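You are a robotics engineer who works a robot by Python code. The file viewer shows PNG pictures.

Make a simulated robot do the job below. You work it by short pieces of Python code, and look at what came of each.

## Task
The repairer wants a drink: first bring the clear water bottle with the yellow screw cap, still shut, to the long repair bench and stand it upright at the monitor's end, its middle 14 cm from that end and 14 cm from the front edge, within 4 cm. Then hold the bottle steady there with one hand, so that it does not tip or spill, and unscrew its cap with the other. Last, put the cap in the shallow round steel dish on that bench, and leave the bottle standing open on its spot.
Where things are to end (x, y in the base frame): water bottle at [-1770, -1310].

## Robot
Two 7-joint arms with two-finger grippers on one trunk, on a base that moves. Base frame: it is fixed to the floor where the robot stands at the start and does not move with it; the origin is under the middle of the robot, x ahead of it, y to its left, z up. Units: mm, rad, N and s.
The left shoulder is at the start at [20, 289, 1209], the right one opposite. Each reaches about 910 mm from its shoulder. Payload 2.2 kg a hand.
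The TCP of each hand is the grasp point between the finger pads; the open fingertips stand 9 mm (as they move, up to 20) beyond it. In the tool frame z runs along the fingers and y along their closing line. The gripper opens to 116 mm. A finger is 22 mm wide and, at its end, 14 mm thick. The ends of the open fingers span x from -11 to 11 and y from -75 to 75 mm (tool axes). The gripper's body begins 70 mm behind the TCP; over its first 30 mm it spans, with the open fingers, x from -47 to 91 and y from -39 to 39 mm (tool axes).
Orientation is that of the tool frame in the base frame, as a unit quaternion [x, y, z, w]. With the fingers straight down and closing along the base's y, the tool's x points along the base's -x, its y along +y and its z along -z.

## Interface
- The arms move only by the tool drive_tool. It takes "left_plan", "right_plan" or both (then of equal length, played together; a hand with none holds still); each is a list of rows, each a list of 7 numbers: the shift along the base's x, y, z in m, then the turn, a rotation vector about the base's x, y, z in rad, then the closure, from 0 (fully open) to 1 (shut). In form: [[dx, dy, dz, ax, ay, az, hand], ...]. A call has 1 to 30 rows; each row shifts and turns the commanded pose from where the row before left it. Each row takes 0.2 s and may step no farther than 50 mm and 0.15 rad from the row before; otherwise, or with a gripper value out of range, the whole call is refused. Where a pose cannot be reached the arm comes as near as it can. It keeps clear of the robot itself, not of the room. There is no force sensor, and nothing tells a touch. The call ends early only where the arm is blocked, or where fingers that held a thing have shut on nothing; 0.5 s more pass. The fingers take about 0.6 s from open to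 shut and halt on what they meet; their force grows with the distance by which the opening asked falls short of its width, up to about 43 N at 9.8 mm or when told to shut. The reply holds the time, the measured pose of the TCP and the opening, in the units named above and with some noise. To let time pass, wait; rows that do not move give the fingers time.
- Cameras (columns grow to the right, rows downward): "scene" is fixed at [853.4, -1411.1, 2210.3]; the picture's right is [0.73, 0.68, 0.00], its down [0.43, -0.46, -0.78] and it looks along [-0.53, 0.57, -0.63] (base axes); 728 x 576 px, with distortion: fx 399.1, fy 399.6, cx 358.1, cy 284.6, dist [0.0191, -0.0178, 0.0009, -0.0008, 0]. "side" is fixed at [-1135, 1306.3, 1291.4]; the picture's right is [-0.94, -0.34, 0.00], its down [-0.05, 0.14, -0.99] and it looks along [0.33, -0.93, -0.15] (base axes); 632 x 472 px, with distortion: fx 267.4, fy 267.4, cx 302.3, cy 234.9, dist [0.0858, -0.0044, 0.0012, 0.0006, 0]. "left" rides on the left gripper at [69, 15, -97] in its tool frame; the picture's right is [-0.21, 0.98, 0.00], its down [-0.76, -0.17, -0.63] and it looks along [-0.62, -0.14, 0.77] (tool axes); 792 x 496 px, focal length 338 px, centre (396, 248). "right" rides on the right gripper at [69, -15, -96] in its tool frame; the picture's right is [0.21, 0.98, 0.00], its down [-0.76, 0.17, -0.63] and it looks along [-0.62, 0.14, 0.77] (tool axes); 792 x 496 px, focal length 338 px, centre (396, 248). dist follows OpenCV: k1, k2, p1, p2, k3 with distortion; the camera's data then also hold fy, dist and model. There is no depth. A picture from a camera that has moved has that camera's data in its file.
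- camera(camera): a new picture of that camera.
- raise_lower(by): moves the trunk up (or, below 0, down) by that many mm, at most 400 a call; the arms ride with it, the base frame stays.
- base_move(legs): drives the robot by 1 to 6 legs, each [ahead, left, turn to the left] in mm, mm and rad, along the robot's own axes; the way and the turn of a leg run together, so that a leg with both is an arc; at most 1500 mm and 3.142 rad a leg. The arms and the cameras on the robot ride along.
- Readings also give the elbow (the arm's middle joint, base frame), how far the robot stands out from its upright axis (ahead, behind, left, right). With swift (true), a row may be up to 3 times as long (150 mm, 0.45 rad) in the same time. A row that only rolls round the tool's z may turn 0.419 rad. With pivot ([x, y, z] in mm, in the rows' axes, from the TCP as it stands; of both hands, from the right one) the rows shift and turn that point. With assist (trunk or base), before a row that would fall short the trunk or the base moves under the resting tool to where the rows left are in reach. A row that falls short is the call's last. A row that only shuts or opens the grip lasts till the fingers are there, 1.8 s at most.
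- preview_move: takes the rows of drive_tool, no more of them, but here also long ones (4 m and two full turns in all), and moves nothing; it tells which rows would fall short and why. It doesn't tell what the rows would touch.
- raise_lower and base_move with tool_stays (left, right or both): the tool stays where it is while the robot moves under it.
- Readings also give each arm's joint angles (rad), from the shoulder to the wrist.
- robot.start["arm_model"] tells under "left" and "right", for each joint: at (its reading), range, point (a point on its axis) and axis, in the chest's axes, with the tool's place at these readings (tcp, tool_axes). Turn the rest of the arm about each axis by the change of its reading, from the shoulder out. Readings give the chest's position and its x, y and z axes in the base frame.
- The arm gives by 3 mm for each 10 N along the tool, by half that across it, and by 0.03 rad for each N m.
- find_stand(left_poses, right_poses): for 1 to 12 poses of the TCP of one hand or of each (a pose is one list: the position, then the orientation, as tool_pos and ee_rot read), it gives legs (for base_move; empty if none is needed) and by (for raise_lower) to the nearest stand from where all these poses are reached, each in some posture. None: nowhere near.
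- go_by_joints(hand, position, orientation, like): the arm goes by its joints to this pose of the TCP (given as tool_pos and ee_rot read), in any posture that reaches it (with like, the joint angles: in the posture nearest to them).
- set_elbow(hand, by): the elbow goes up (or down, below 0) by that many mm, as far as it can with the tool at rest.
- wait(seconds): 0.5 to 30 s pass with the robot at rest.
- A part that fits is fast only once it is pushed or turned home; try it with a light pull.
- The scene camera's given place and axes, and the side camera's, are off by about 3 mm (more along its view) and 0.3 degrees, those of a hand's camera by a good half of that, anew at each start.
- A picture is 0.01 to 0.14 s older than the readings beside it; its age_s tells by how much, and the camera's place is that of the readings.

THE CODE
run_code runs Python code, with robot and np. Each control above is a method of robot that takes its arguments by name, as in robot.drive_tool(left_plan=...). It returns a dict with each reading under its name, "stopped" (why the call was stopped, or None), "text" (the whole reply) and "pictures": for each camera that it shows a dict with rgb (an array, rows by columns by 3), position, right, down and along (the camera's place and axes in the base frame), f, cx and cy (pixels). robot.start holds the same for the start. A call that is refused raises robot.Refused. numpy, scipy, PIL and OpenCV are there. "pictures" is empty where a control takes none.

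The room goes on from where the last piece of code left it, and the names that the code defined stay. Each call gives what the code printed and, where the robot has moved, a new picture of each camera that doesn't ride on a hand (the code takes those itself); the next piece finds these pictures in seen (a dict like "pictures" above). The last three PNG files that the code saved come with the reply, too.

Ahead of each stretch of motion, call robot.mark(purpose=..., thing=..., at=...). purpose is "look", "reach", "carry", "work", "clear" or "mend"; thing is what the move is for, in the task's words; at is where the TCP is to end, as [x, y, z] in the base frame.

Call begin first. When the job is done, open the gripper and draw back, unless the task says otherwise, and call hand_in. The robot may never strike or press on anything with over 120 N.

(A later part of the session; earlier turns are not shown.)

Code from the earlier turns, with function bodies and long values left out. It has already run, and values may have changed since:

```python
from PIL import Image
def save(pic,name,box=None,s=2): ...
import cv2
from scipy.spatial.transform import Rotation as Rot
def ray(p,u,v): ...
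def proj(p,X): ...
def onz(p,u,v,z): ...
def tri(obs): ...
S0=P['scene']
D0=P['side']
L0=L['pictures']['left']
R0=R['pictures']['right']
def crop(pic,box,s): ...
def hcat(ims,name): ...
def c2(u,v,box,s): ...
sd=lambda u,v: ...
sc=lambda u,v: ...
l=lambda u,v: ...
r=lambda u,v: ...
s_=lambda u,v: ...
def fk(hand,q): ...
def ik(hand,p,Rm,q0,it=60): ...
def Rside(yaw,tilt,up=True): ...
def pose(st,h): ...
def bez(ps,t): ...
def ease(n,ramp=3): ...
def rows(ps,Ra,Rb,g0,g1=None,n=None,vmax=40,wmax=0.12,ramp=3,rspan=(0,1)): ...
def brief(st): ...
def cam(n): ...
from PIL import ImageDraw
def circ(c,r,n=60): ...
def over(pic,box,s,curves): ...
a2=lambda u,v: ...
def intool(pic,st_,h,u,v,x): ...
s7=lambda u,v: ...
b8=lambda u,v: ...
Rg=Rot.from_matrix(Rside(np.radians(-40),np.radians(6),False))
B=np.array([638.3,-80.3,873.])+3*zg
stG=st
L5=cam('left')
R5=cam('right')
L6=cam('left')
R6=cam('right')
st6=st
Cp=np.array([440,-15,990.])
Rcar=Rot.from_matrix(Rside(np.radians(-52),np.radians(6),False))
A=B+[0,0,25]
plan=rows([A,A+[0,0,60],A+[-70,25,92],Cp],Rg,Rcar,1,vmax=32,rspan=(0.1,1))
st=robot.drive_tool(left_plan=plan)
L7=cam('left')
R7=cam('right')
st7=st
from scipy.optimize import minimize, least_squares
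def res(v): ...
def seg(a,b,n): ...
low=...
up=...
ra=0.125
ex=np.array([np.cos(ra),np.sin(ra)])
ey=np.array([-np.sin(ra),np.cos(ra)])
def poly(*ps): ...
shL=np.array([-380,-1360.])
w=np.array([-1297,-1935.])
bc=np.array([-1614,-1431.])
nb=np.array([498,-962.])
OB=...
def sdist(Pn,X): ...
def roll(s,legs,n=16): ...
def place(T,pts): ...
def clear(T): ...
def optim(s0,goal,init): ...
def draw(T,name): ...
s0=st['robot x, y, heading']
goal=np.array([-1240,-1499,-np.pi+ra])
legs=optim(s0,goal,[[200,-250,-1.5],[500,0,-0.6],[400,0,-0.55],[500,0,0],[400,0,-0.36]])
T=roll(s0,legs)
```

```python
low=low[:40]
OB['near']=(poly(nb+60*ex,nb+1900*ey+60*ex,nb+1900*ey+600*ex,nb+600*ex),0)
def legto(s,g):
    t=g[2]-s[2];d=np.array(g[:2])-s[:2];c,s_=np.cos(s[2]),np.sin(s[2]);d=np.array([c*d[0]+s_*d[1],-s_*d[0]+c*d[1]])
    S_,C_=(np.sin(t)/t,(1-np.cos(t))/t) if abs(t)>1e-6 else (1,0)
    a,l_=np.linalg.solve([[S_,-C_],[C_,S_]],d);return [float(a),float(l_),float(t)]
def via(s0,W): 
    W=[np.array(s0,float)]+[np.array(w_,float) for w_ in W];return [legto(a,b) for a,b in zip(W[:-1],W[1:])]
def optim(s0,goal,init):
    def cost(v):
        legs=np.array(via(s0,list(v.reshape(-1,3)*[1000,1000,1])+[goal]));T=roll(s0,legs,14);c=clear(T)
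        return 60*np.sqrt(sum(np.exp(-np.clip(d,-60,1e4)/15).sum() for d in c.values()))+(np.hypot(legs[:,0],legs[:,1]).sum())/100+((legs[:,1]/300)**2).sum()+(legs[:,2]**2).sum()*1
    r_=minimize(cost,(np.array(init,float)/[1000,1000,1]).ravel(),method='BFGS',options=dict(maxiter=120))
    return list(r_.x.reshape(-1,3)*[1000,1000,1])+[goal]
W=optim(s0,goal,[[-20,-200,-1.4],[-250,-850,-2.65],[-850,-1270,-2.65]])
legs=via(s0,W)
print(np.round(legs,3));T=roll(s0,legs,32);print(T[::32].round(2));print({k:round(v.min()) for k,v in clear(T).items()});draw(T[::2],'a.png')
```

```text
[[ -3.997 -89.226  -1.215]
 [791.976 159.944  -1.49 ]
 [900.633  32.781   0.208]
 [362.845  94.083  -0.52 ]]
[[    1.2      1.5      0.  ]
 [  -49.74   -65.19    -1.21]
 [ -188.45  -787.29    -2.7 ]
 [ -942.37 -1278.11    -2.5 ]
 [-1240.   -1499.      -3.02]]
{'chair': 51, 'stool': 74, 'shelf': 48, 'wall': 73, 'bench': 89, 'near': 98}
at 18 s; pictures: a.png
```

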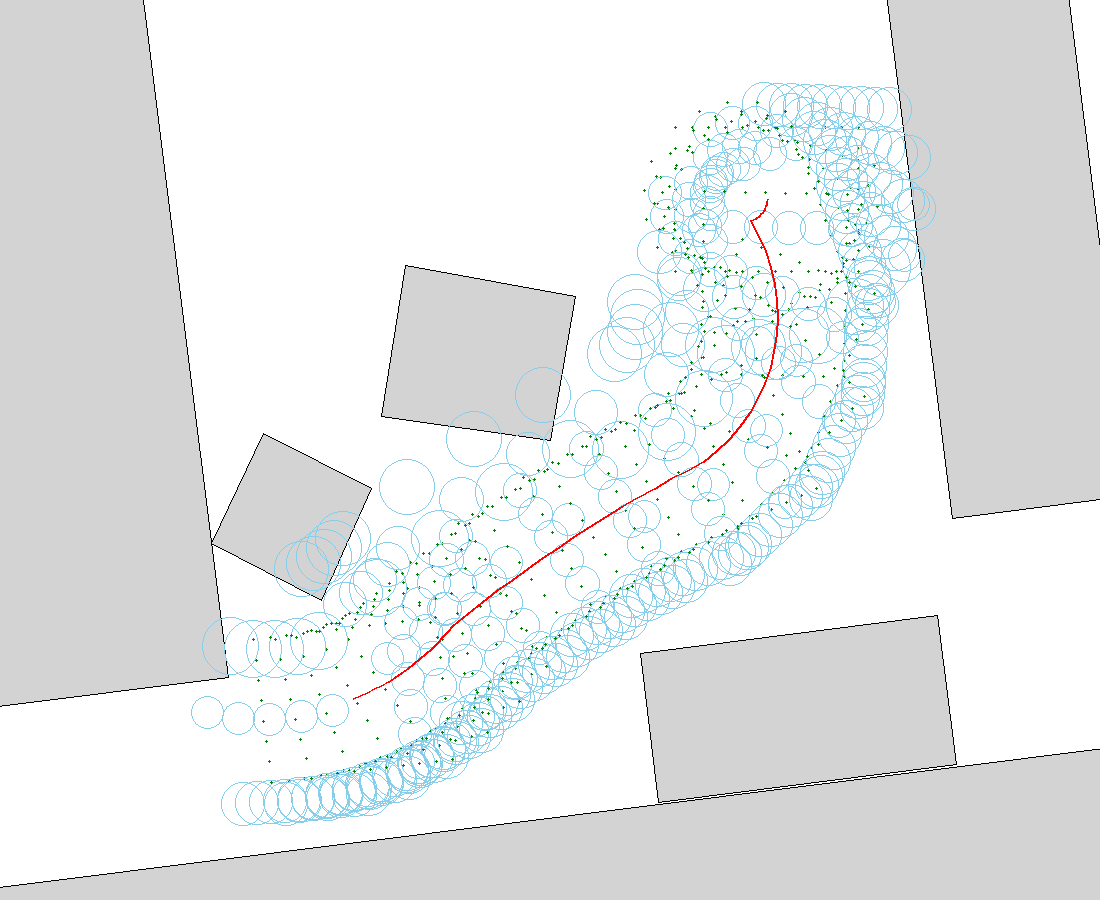

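```python
W=[np.array([-30,-150,-1.3]),np.array([-170,-775,-2.68])]
legs=via(s0,W);print(np.round(legs,2),{k:round(v.min()) for k,v in clear(roll(s0,legs,32)).items()})
robot.mark(purpose='carry',thing='water bottle',at=[-1770,-1310,865])
st=robot.base_move(legs=legs[:1]);print(st['stopped'],st['robot x, y, heading'],st['left_width'],st['time'])
s1=np.array(st['robot x, y, heading'])
if st['stopped'] is None and np.linalg.norm(s1[:2]-W[0][:2])<30 and st['left_width']>50:
    st=robot.base_move(legs=via(s1,W[1:]))
brief(st)
L8=cam('left');R8=cam('right');st8=st
save(L8,'l.png',s=1.5);save(R8,'r.png',s=2)
```

```text
[[  71.8  -149.82   -1.3 ]
 [ 680.6   137.14   -1.38]] {'chair': 132, 'stool': 693, 'shelf': 113, 'wall': 569, 'bench': 1185, 'near': 80}
None [-32.6, -152.5, -1.29] 54.6 21.4
stopped None
time: 25.5
left_tool_pos: [-573.7, -955.1, 988.9]
left_ee_rot: [0.724, -0.162, -0.654, -0.148]
left_width: 54.6
left_joint angles: [1.977, -0.042, 0.422, 2.194, -0.599, 1.398, -0.41]
left_elbow: [-381.9, -1166.6, 1324.8]
right_tool_pos: [-573.3, -743.1, 1204.4]
right_ee_rot: [0.974, 0.228, 0.001, 0.001]
right_width: 114.6
right_joint angles: [2.969, 0.386, 0.559, 2.142, -0.473, -1.101, 0.763]
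right_elbow: [-448.2, -451.8, 1540.2]
trunk travel left (down, up): [-351.0, 139.0]
robot x, y, heading: [-173.1, -769.4, -2.684]
stands out: [484.0, 304.0, 349.0, 488.0]
chest position: [-176.5, -774.3, 1207.5]
chest axes: [[-0.8961, -0.4437, -0.0042], [0.4437, -0.8962, 0.001], [-0.0042, -0.001, 1.0]]
cut short: leg 1
at 26 s; pictures: scene, side, l.png, r.png
```

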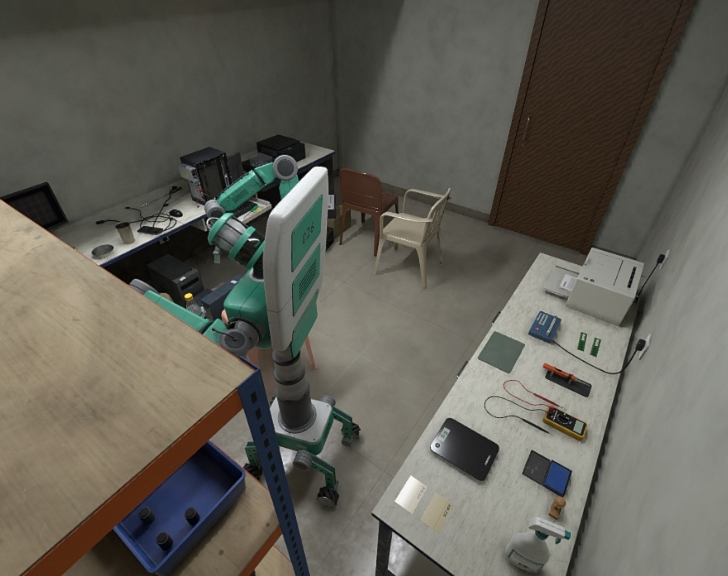

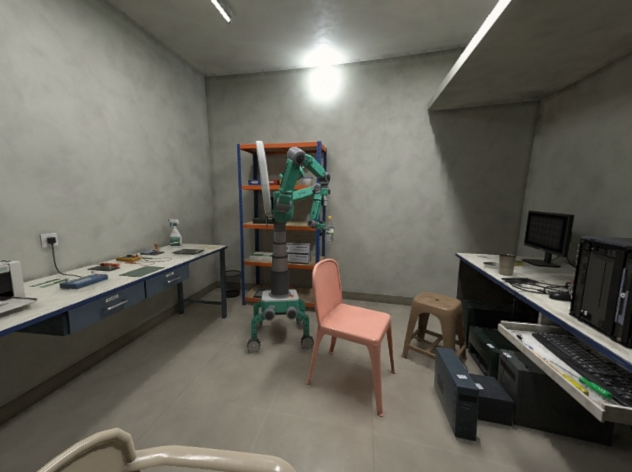

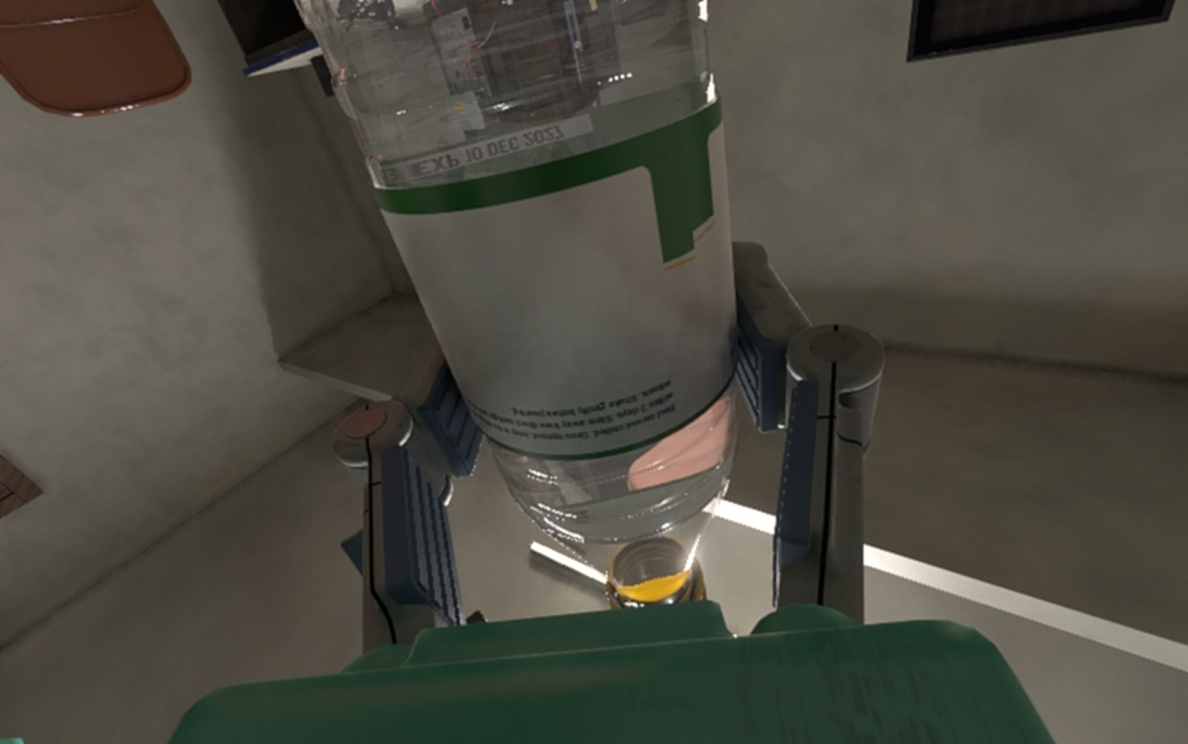

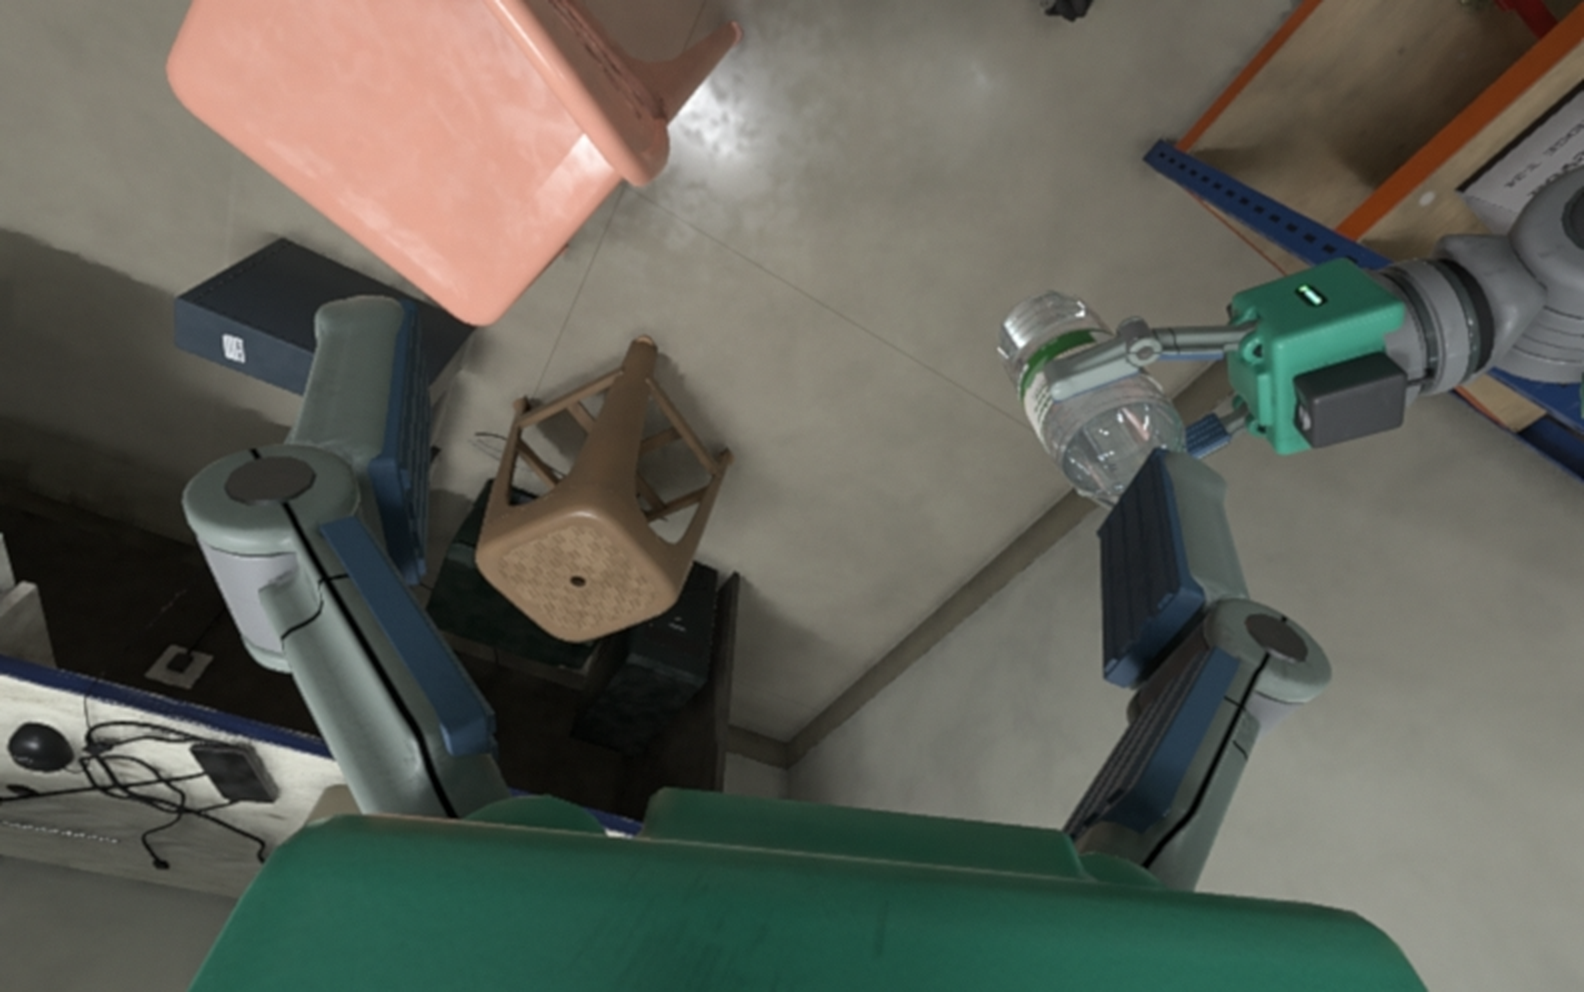

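```python
r2=lambda u,v:c2(u,v,(0,0),2)
for n,(u,v) in dict(ch4=(733,29),ch4out=(741,35),ch3=(566,248),shelf=(1143,158),shelf2=(1160,140),st1=(645,338),st2=(732,457),st4=(518,399),panel=(738,572),w1=(790,741),w2=(1075,490),w3=(1220,362),wheel=(1070,18)).items():
    print(n,onz(R8,*r2(u,v),0).round())
print('stool hole',tri([(R8,*r2(578,580)),(D0,*s7(1029,208))]))
print('mouse',tri([(R8,*r2(40,747)),(S0,*c2(1093,301,(20,170),7))]))
D8=seen['side']
hcat([crop(D0,(220,130,420,430),3.5),crop(D8,(220,130,420,430),3.5)],'a.png')
print({k:v for k,v in st.items() if k not in('text','pictures')}.keys())
```

```text
ch4 [-653. -690.    0.]
ch4out [-651. -704.    0.]
ch3 [-1133.  -641.     0.]
shelf [ -354. -1365.     0.]
shelf2 [ -319. -1363.     0.]
st1 [-1200.  -855.    -0.]
st2 [-1336. -1174.     0.]
st4 [-1503.  -711.     0.]
panel [-1641. -1411.     0.]
w1 [-2212. -2047.     0.]
w2 [ -891. -1894.     0.]
w3 [ -481. -1846.     0.]
wheel [ -309. -1097.     0.]
stool hole (array([-1426.5,  -944.5,   472.9]), [2.0, 2.0])
mouse (array([-1961.5,  -393.3,   747. ]), [4.7, 4.7])
dict_keys(['stopped', 'time', 'left_tool_pos', 'left_ee_rot', 'left_width', 'left_joint angles', 'left_elbow', 'right_tool_pos', 'right_ee_rot', 'right_width', 'right_joint angles', 'right_elbow', 'trunk travel left (down, up)', 'robot x, y, heading', 'stands out', 'chest position', 'chest axes', 'cut short'])
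at 26 s; pictures: a.png
```

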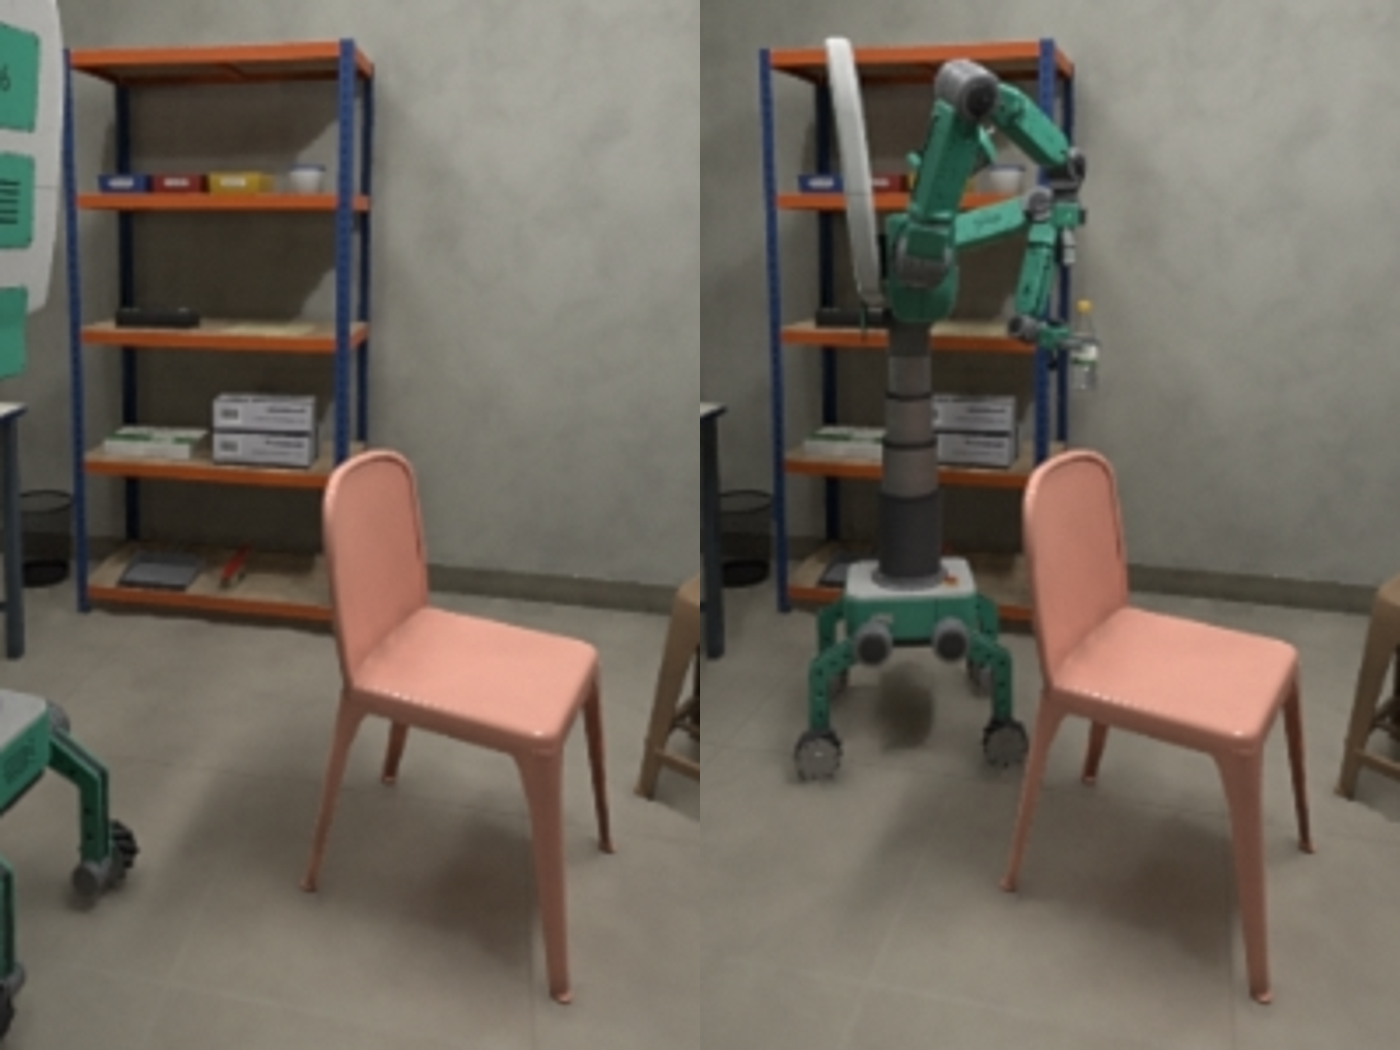

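```python
ra=0.12;ex=np.array([np.cos(ra),np.sin(ra)]);ey=np.array([-np.sin(ra),np.cos(ra)])
shL=np.array([-360,-1360.]);w=np.array([-891,-1894.])
OB['chair']=(poly((-578,-292),(-1085,-198),(-1152,-648),(-645,-710)),0)
OB['stool']=(poly((-1192,-858),(-1510,-700),(-1662,-1030),(-1336,-1182)),0)
OB['shelf']=(poly(shL,shL+900*ex,shL+900*ex-450*ey,shL-450*ey),1)
OB['wall']=(poly(w-2000*ex,w+3000*ex,w+3000*ex-500*ey,w-2000*ex-500*ey),1)
s0=np.array(st['robot x, y, heading']);goal=np.array([-1240,-1487,-np.pi+ra])
W=optim(s0,goal,[[-930,-1270,-2.52]]);legs=via(s0,W)
print(np.round(legs,3));T=roll(s0,legs,32);print(T[::32].round(2));print({k:round(v.min()) for k,v in clear(T).items()});draw(T[::2],'a.png')
def Rdown(yaw): return Rot.from_euler('z',yaw)*Rot.from_quat([0,1,0,0])
def tochest(p,Rr,s,zc=1207):
    Rz=Rot.from_euler('z',s[2]);return Rz.inv().apply(np.array(p)-[s[0],s[1],zc])-[3,0,0],(Rz.inv()*Rr).as_matrix()
def track(hand,q,poses,s):
    for p,Rr in poses:
        q,e,el=ik(hand,*tochest(p,Rr,s),q);print(hand,q.round(2),round(e,4),el.round())
    return q
track('left',st['left_joint angles'],[([-1770,-1310,863],Rot.from_matrix(Rside(goal[2]+np.radians(-52),np.radians(6),False)))],goal)
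track('right',st['right_joint angles'],[([-1770,-1310,977],Rdown(goal[2])),([-1755,-971,900],Rdown(goal[2])),([-1755,-971,778],Rdown(goal[2]))],goal);
```

```text
[[904.237  35.071   0.185]
 [377.286  84.07   -0.522]]
[[ -173.1   -769.4     -2.68]
 [ -924.65 -1271.12    -2.5 ]
 [-1240.   -1487.      -3.02]]
{'chair': 59, 'stool': 87, 'shelf': 57, 'wall': 90, 'bench': 91, 'near': 373}
left [ 1.46 -0.4   0.57  1.24 -0.48  0.97 -0.45] 0.0 [340. 132. -59.]
right [ 2.29  0.26  0.38  1.78 -0.72 -0.72  0.66] 0.0 [ 301. -369.  215.]
right [ 2.32  0.89  0.02  1.63 -0.95 -0.74  0.08] 0.0 [ 206. -569.  137.]
right [ 1.91  0.87  0.19  1.46 -0.94 -0.56  0.07] 0.0 [ 252. -562.   54.]
at 26 s; pictures: a.png
```

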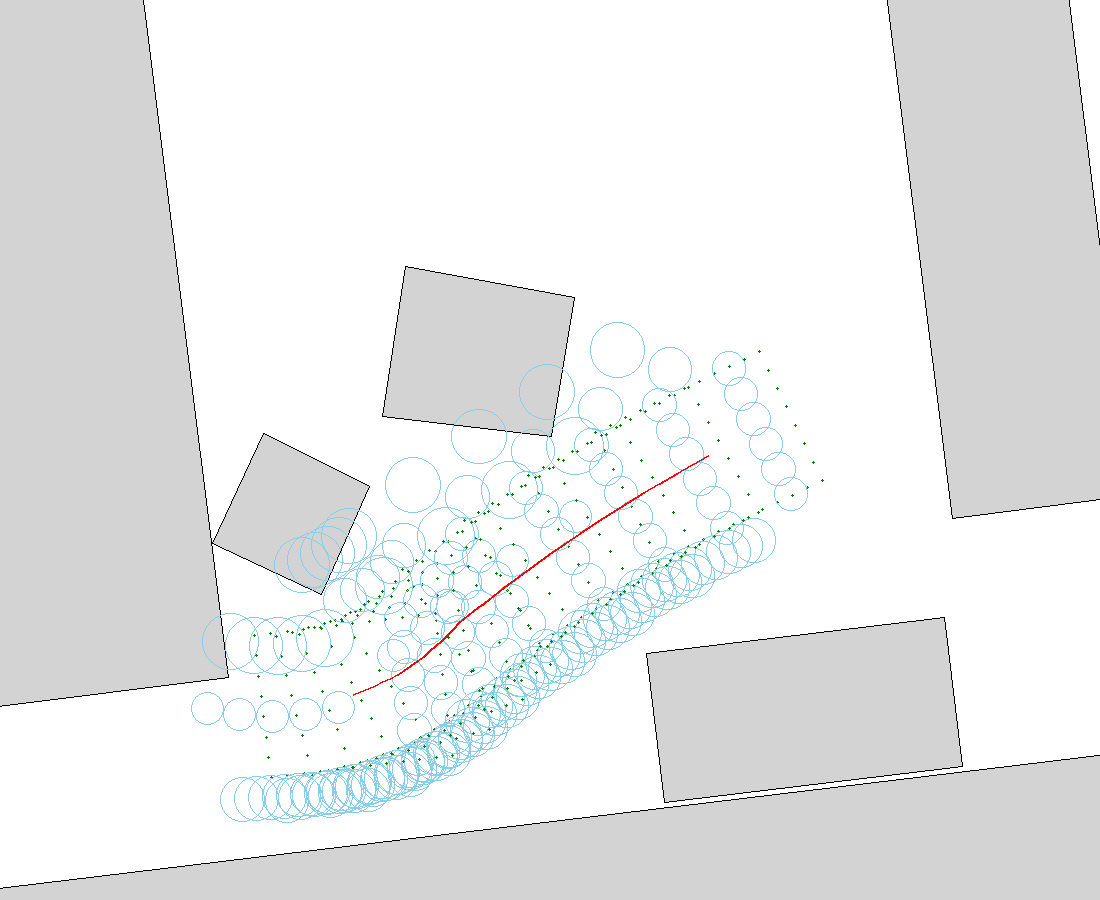

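```python
goal=np.array([-1240,-1488,-3.10]);W=[np.array([-920,-1268,-2.50]),goal]
legs=via(s0,W);print(np.round(legs,2),{k:round(v.min()) for k,v in clear(roll(s0,legs,32)).items()})
st=robot.base_move(legs=legs[:1]);print(st['stopped'],st.get('cut short'),st['robot x, y, heading'],st['left_width'],st['time'])
R9=cam('right');st9=st
s1=np.array(st['robot x, y, heading']);lg=via(s1,W[1:]);c_={k:round(v.min()) for k,v in clear(roll(s1,lg,32)).items()};print(c_)
if st['stopped'] is None and np.linalg.norm(s1[:2]-W[0][:2])<40 and min(c_.values())>50 and st['left_width']>50:
    st=robot.base_move(legs=lg)
brief(st)
L10=cam('left');R10=cam('right');st10=st
save(R9,'a.png',s=2);save(R10,'r.png',s=2);hcat([crop(L6,(200,0,620,420),1.8),crop(L10,(200,0,620,420),1.8)],'b.png')
```

```text
[[898.62  35.09   0.18]
 [380.9  101.61  -0.6 ]] {'chair': 59, 'stool': 84, 'shelf': 57, 'wall': 94, 'bench': 99, 'near': 373}
None None [-923.6, -1272.1, -2.499] 54.6 30.6
{'chair': 247, 'stool': 85, 'shelf': 230, 'wall': 94, 'bench': 99, 'near': 1179}
stopped None
time: 33.4
left_tool_pos: [-1680.6, -1488.2, 988.2]
left_ee_rot: [0.673, -0.312, -0.608, -0.283]
left_width: 54.6
left_joint angles: [1.977, -0.042, 0.422, 2.194, -0.597, 1.398, -0.41]
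left_elbow: [-1595.1, -1759.4, 1325.9]
right_tool_pos: [-1593.0, -1295.3, 1203.8]
right_ee_rot: [1.0, 0.016, 0.002, 0.002]
right_width: 114.6
right_joint angles: [2.969, 0.386, 0.559, 2.142, -0.473, -1.101, 0.763]
right_elbow: [-1357.0, -1085.6, 1543.2]
trunk travel left (down, up): [-351.0, 139.0]
robot x, y, heading: [-1241.3, -1487.3, -3.11]
stands out: [485.0, 302.0, 348.0, 489.0]
chest position: [-1245.1, -1488.4, 1207.2]
chest axes: [[-0.9995, -0.031, -0.0044], [0.031, -0.9995, 0.0011], [-0.0044, 0.001, 1.0]]
at 33 s; pictures: scene, side, a.png, r.png, b.png
```

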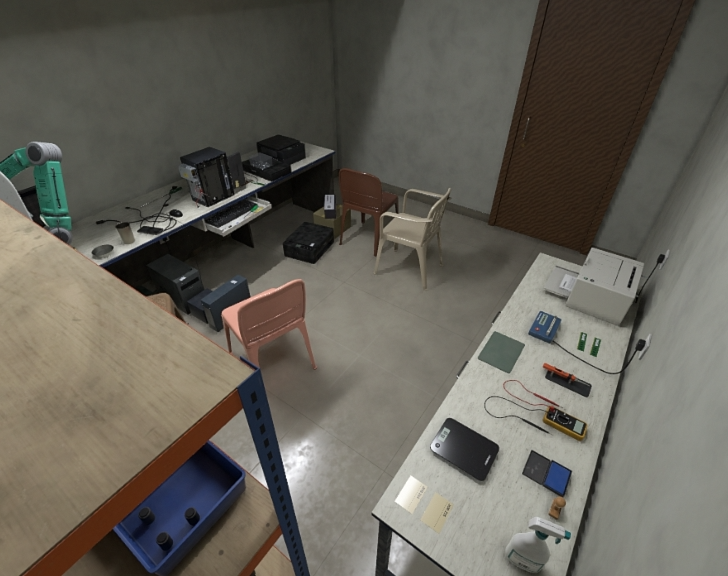

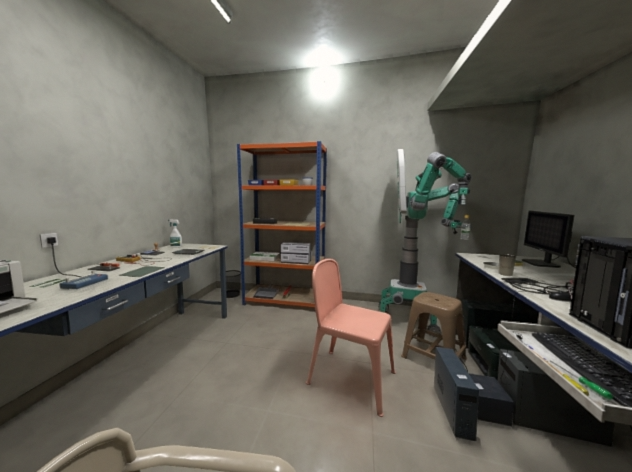

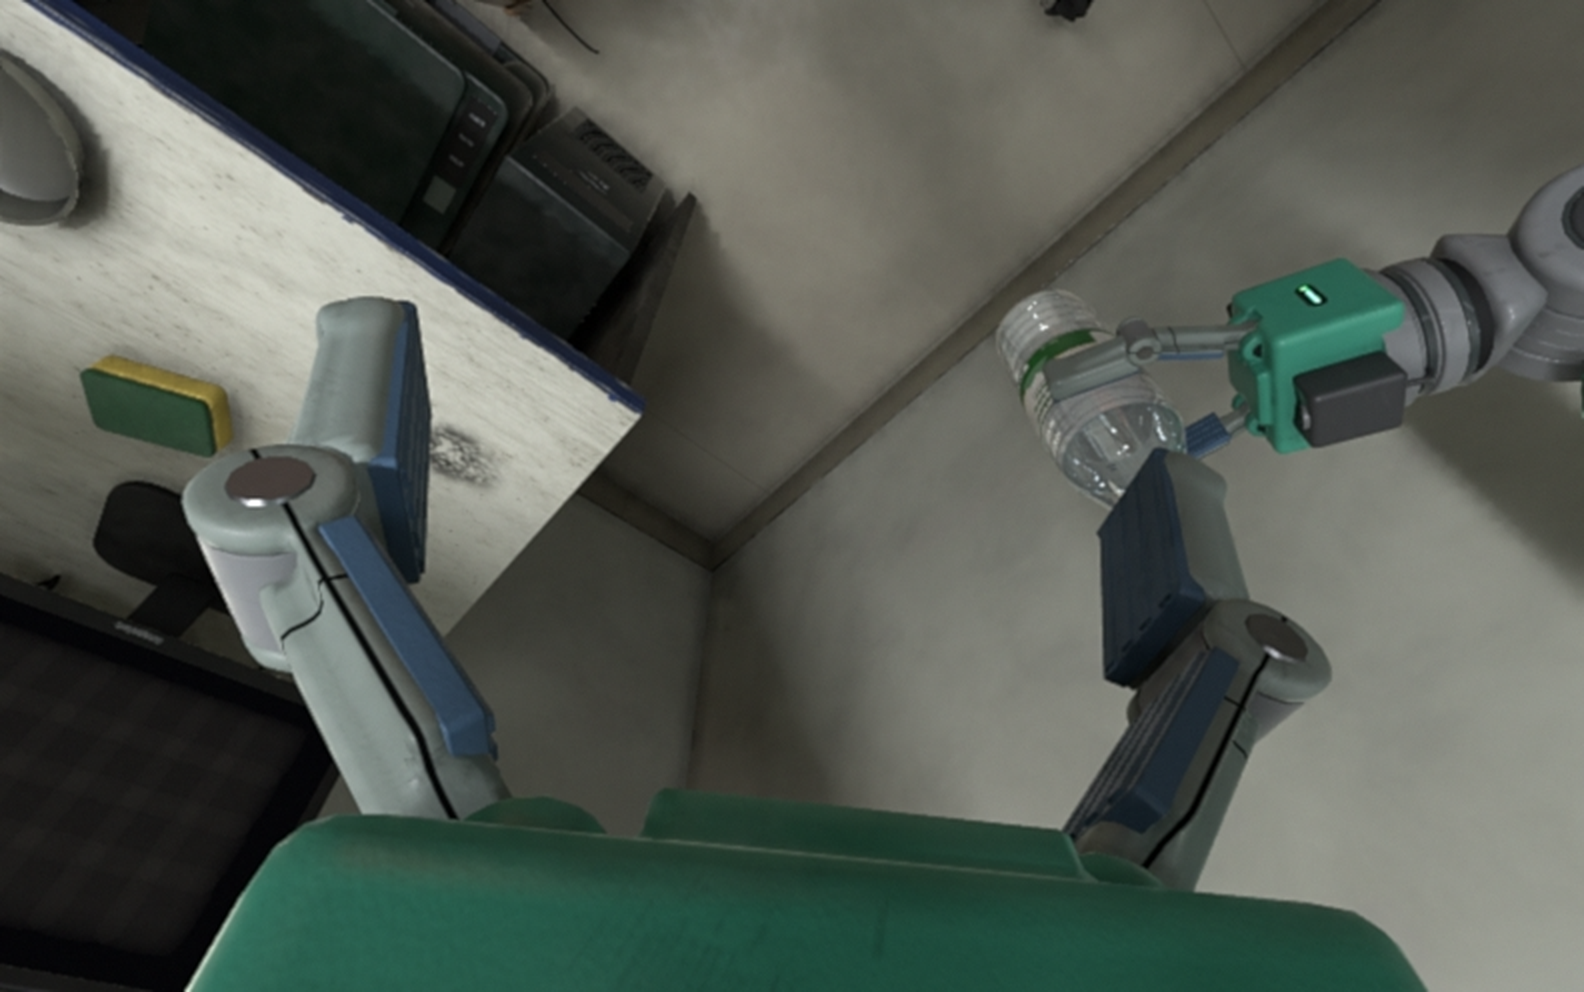

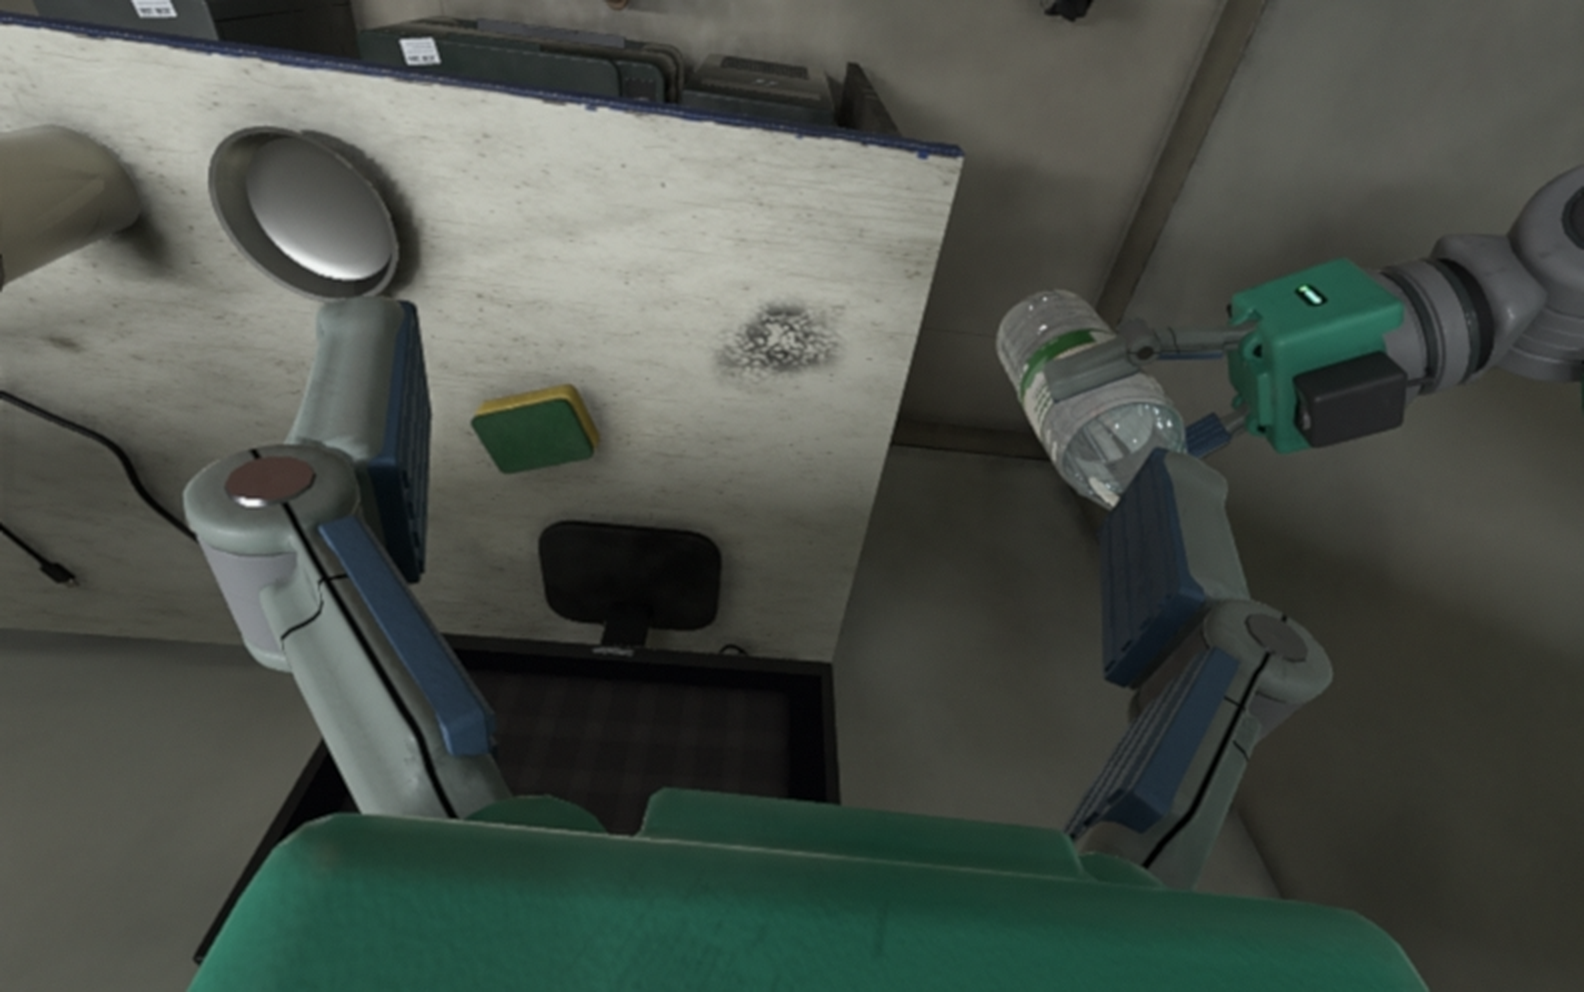

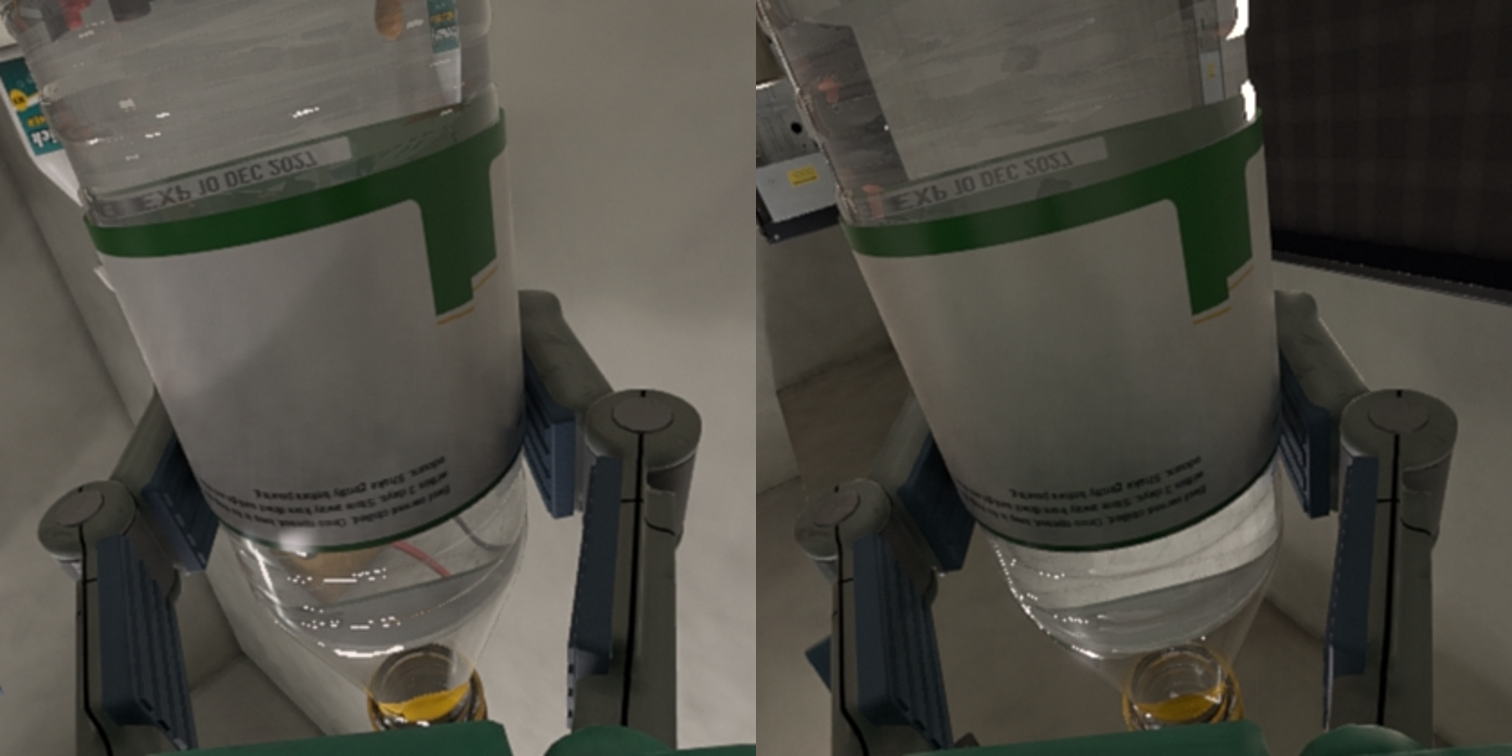

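```python
def ortho(pic,x0,x1,y0,y1,z,res=1.0):
    xs=np.arange(x0,x1,res);ys=np.arange(y1,y0,-res);X,Y=np.meshgrid(xs,ys)
    uv=proj(pic,np.c_[X.ravel(),Y.ravel(),np.full(X.size,z)]).reshape(*X.shape,2).astype(np.float32)
    return cv2.remap(pic['rgb'].astype(np.float32),uv[...,0],uv[...,1],cv2.INTER_CUBIC)
def hp(a): g=a.mean(-1);return cv2.GaussianBlur(g,(0,0),1.5)-cv2.GaussianBlur(g,(0,0),8)
def sweep(pa,pb,box,zs):
    for z in zs:
        a=hp(ortho(pa,*box,z));b=hp(ortho(pb,*box,z));m=cv2.matchTemplate(a,b[12:-12,12:-12],cv2.TM_CCOEFF_NORMED)
        i,j=np.unravel_index(m.argmax(),m.shape);print(z,round(float(m[12,12]),2),round(float(m.max()),2),(j-12,12-i))
sweep(R9,R10,(-1790,-1665,-1230,-1060),range(741,762,3))
sweep(R9,R10,(-1770,-1640,-1425,-1320),range(741,762,3))
print('corner',tri([(R9,*r2(642,412)),(R10,*r2(963,152))]))
o=[Image.fromarray(np.clip(ortho(p_,-2200,-1550,-1550,-720,750),0,255).astype(np.uint8)) for p_ in (R9,R10)]
for im in o:
    d=ImageDraw.Draw(im);x,y=-1770+2200,-720+1310;d.ellipse([x-32,y-32,x+32,y+32],outline='red')
hcat(o,'a.png');save(R10,'b.png',(90,50,220,160),8)
```

```text
741 -0.04 0.29 (np.int64(-10), np.int64(1))
744 -0.03 0.29 (np.int64(-9), np.int64(2))
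747 -0.01 0.29 (np.int64(-8), np.int64(2))
750 0.03 0.3 (np.int64(-6), np.int64(2))
753 0.08 0.3 (np.int64(-5), np.int64(2))
756 0.16 0.3 (np.int64(-4), np.int64(2))
759 0.23 0.31 (np.int64(-2), np.int64(2))
741 -0.09 0.88 (np.int64(-9), np.int64(1))
744 -0.04 0.93 (np.int64(-8), np.int64(1))
747 0.04 0.95 (np.int64(-7), np.int64(1))
750 0.16 0.96 (np.int64(-5), np.int64(1))
753 0.39 0.97 (np.int64(-4), np.int64(1))
756 0.68 0.97 (np.int64(-3), np.int64(1))
759 0.89 0.97 (np.int64(-1), np.int64(1))
corner (array([-1606.9, -1427.1,   759. ]), [0.7, 0.7])
at 33 s; pictures: a.png, b.png
```

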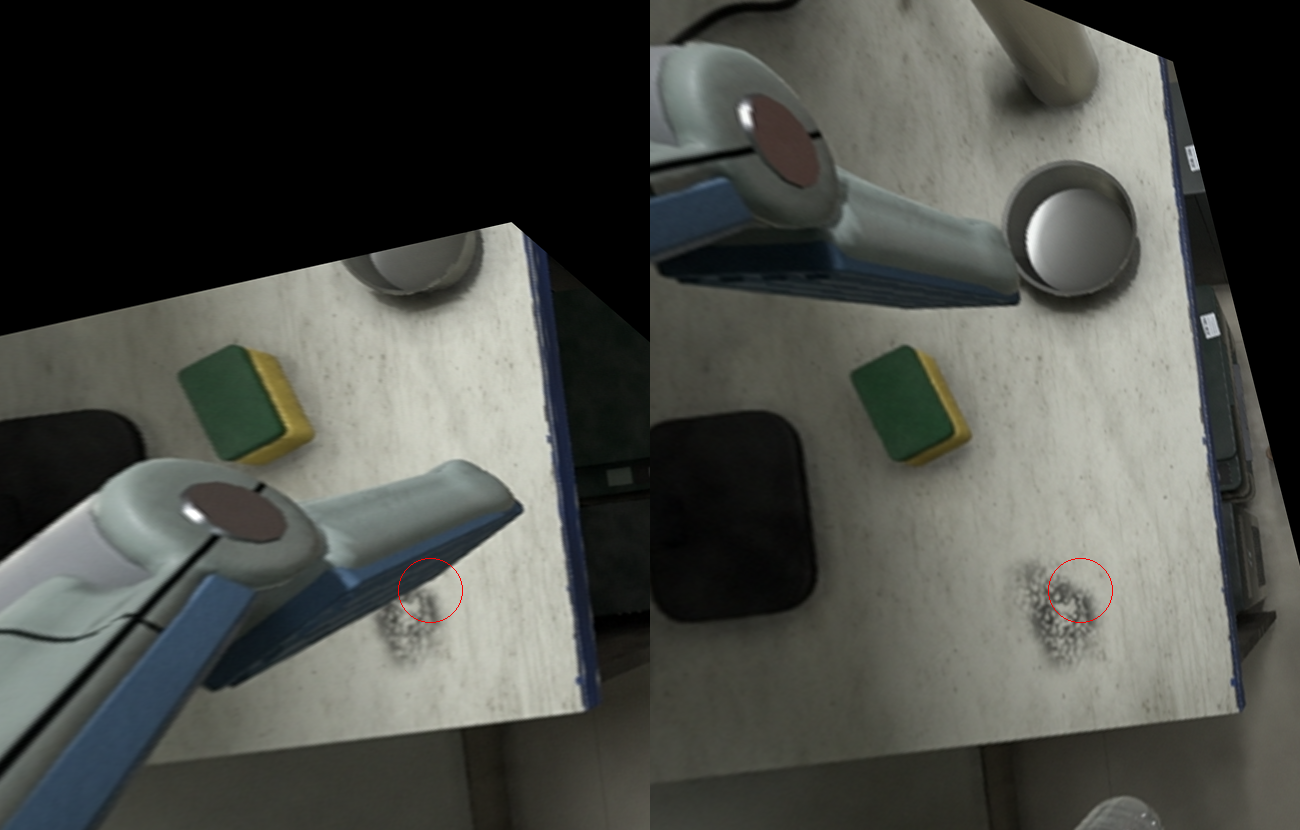

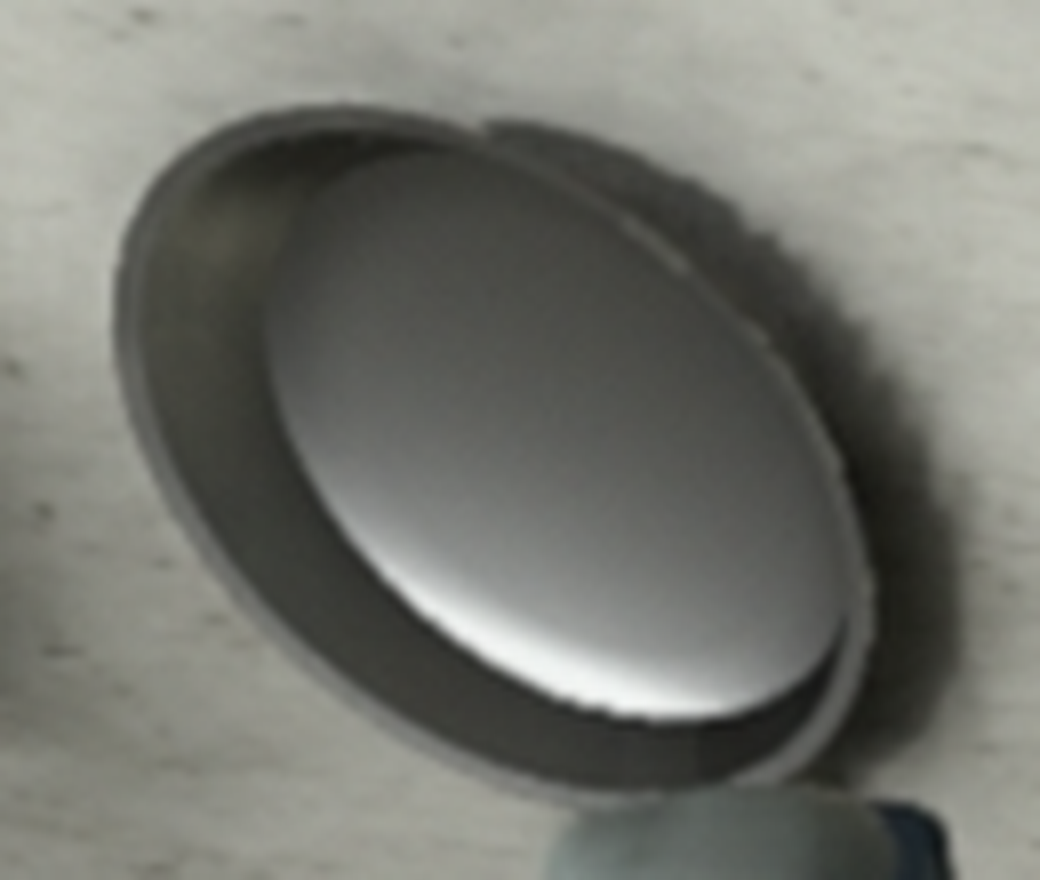

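```python
sweep(L0,R0,(430,540,-250,-150),range(753,769,3))
for s_t in (stG,st6,st7,st8,st9,st10): print(pose(s_t,'left')[1].inv().apply([0,0,1]).round(4))
print(Rg.inv().apply([0,0,1]))
p,Rc=pose(st,'left');zl=Rc.as_matrix()[:,2];print(np.degrees(np.arctan2(zl[1],zl[0])))
spot=np.array([-1767,-1308,873.]);PL=spot+3*zl
plan=rows([p,np.r_[PL[:2],988],np.r_[PL[:2],960],PL+[0,0,5]],Rc,Rc,1,vmax=32,ramp=4)
print(len(plan),robot.preview_move(left_plan=plan)['text'])
print((p+np.cumsum(np.array(plan)[:,:3],0)*1000).round())
track('left',st['left_joint angles'],[(PL,Rc)],st['robot x, y, heading']);
```

```text
753 0.48 0.97 (np.int64(2), np.int64(-5))
756 0.58 0.97 (np.int64(2), np.int64(-3))
759 0.58 0.97 (np.int64(3), np.int64(-1))
762 0.42 0.97 (np.int64(3), np.int64(2))
765 0.19 0.97 (np.int64(4), np.int64(4))
768 0.02 0.97 (np.int64(4), np.int64(6))
[-0.995 -0.004 -0.103]
[-0.994 -0.003 -0.107]
[-0.995 -0.001 -0.1  ]
[-0.995 -0.002 -0.101]
[-0.995 -0.002 -0.102]
[-0.995 -0.002 -0.101]
[-0.995 -0.    -0.105]
130.16763816659932
13 every row is in reach
[[-1683. -1484.   988.]
 [-1688. -1473.   988.]
 [-1696. -1456.   988.]
 [-1708. -1432.   987.]
 [-1721. -1405.   985.]
 [-1734. -1378.   982.]
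 [-1747. -1352.   975.]
 [-1758. -1328.   963.]
 [-1766. -1311.   940.]
 [-1769. -1306.   914.]
 [-1769. -1306.   894.]
 [-1769. -1306.   882.]
 [-1769. -1306.   878.]]
left [ 1.56 -0.38  0.49  1.34 -0.48  1.04 -0.34] 0.0 [349. 142. -30.]
at 33 s; pictures: scene, side
```

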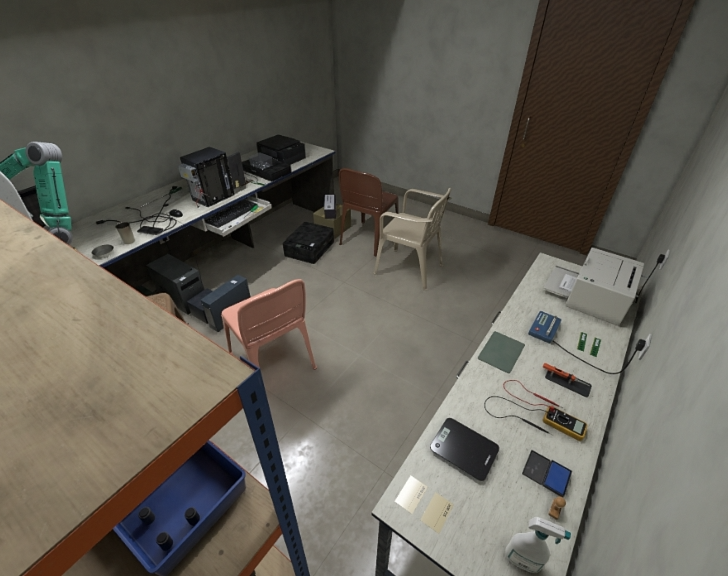

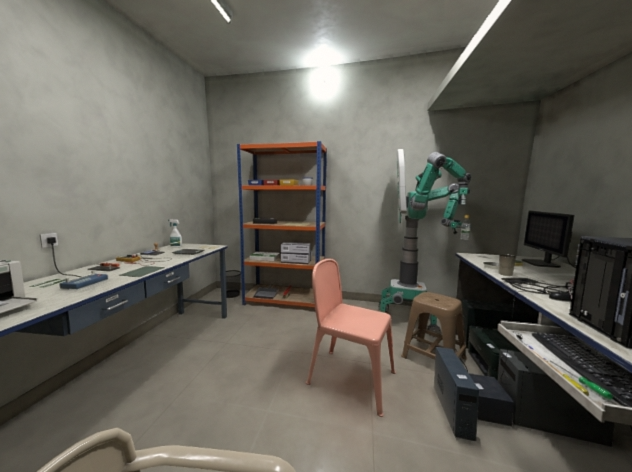

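```python
plan=rows([p,np.r_[PL[:2],988],np.r_[PL[:2],960],np.r_[PL[:2],p[2]-115.5]],Rc,Rc,1,vmax=32,ramp=4)+[[0,0,-0.0015,0,0,0,1]]
robot.mark(purpose='carry',thing='water bottle',at=PL.tolist())
st=robot.drive_tool(left_plan=plan);brief(st)
L11=cam('left');R11=cam('right');st11=st
save(R11,'r.png',s=2);hcat([crop(L6,(200,0,620,420),1.8),crop(L11,(200,0,620,420),1.8)],'b.png')
print(pose(st,'left')[1].inv().apply([0,0,1]))
```

```text
stopped None
time: 36.4
left_tool_pos: [-1768.4, -1305.8, 872.0]
left_ee_rot: [0.673, -0.313, -0.607, -0.284]
left_width: 54.6
left_joint angles: [1.466, -0.229, 0.689, 1.36, -0.593, 0.962, -0.536]
left_elbow: [-1599.7, -1687.1, 1145.2]
right_tool_pos: [-1592.1, -1295.3, 1204.1]
right_ee_rot: [1.0, 0.016, 0.001, 0.002]
right_width: 114.6
right_joint angles: [2.969, 0.382, 0.562, 2.143, -0.471, -1.1, 0.766]
right_elbow: [-1358.1, -1083.6, 1544.8]
left joints allow a turn about the tool's z of: [2.618, -6.283]
trunk travel left (down, up): [-351.0, 139.0]
robot x, y, heading: [-1241.4, -1487.3, -3.11]
stands out: [566.0, 303.0, 355.0, 489.0]
chest position: [-1247.0, -1487.1, 1207.8]
chest axes: [[-0.9995, -0.0311, -0.004], [0.0311, -0.9995, 0.0022], [-0.0041, 0.0021, 1.0]]
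[-0.995 -0.002 -0.102]
at 36 s; pictures: scene, side, r.png, b.png
```

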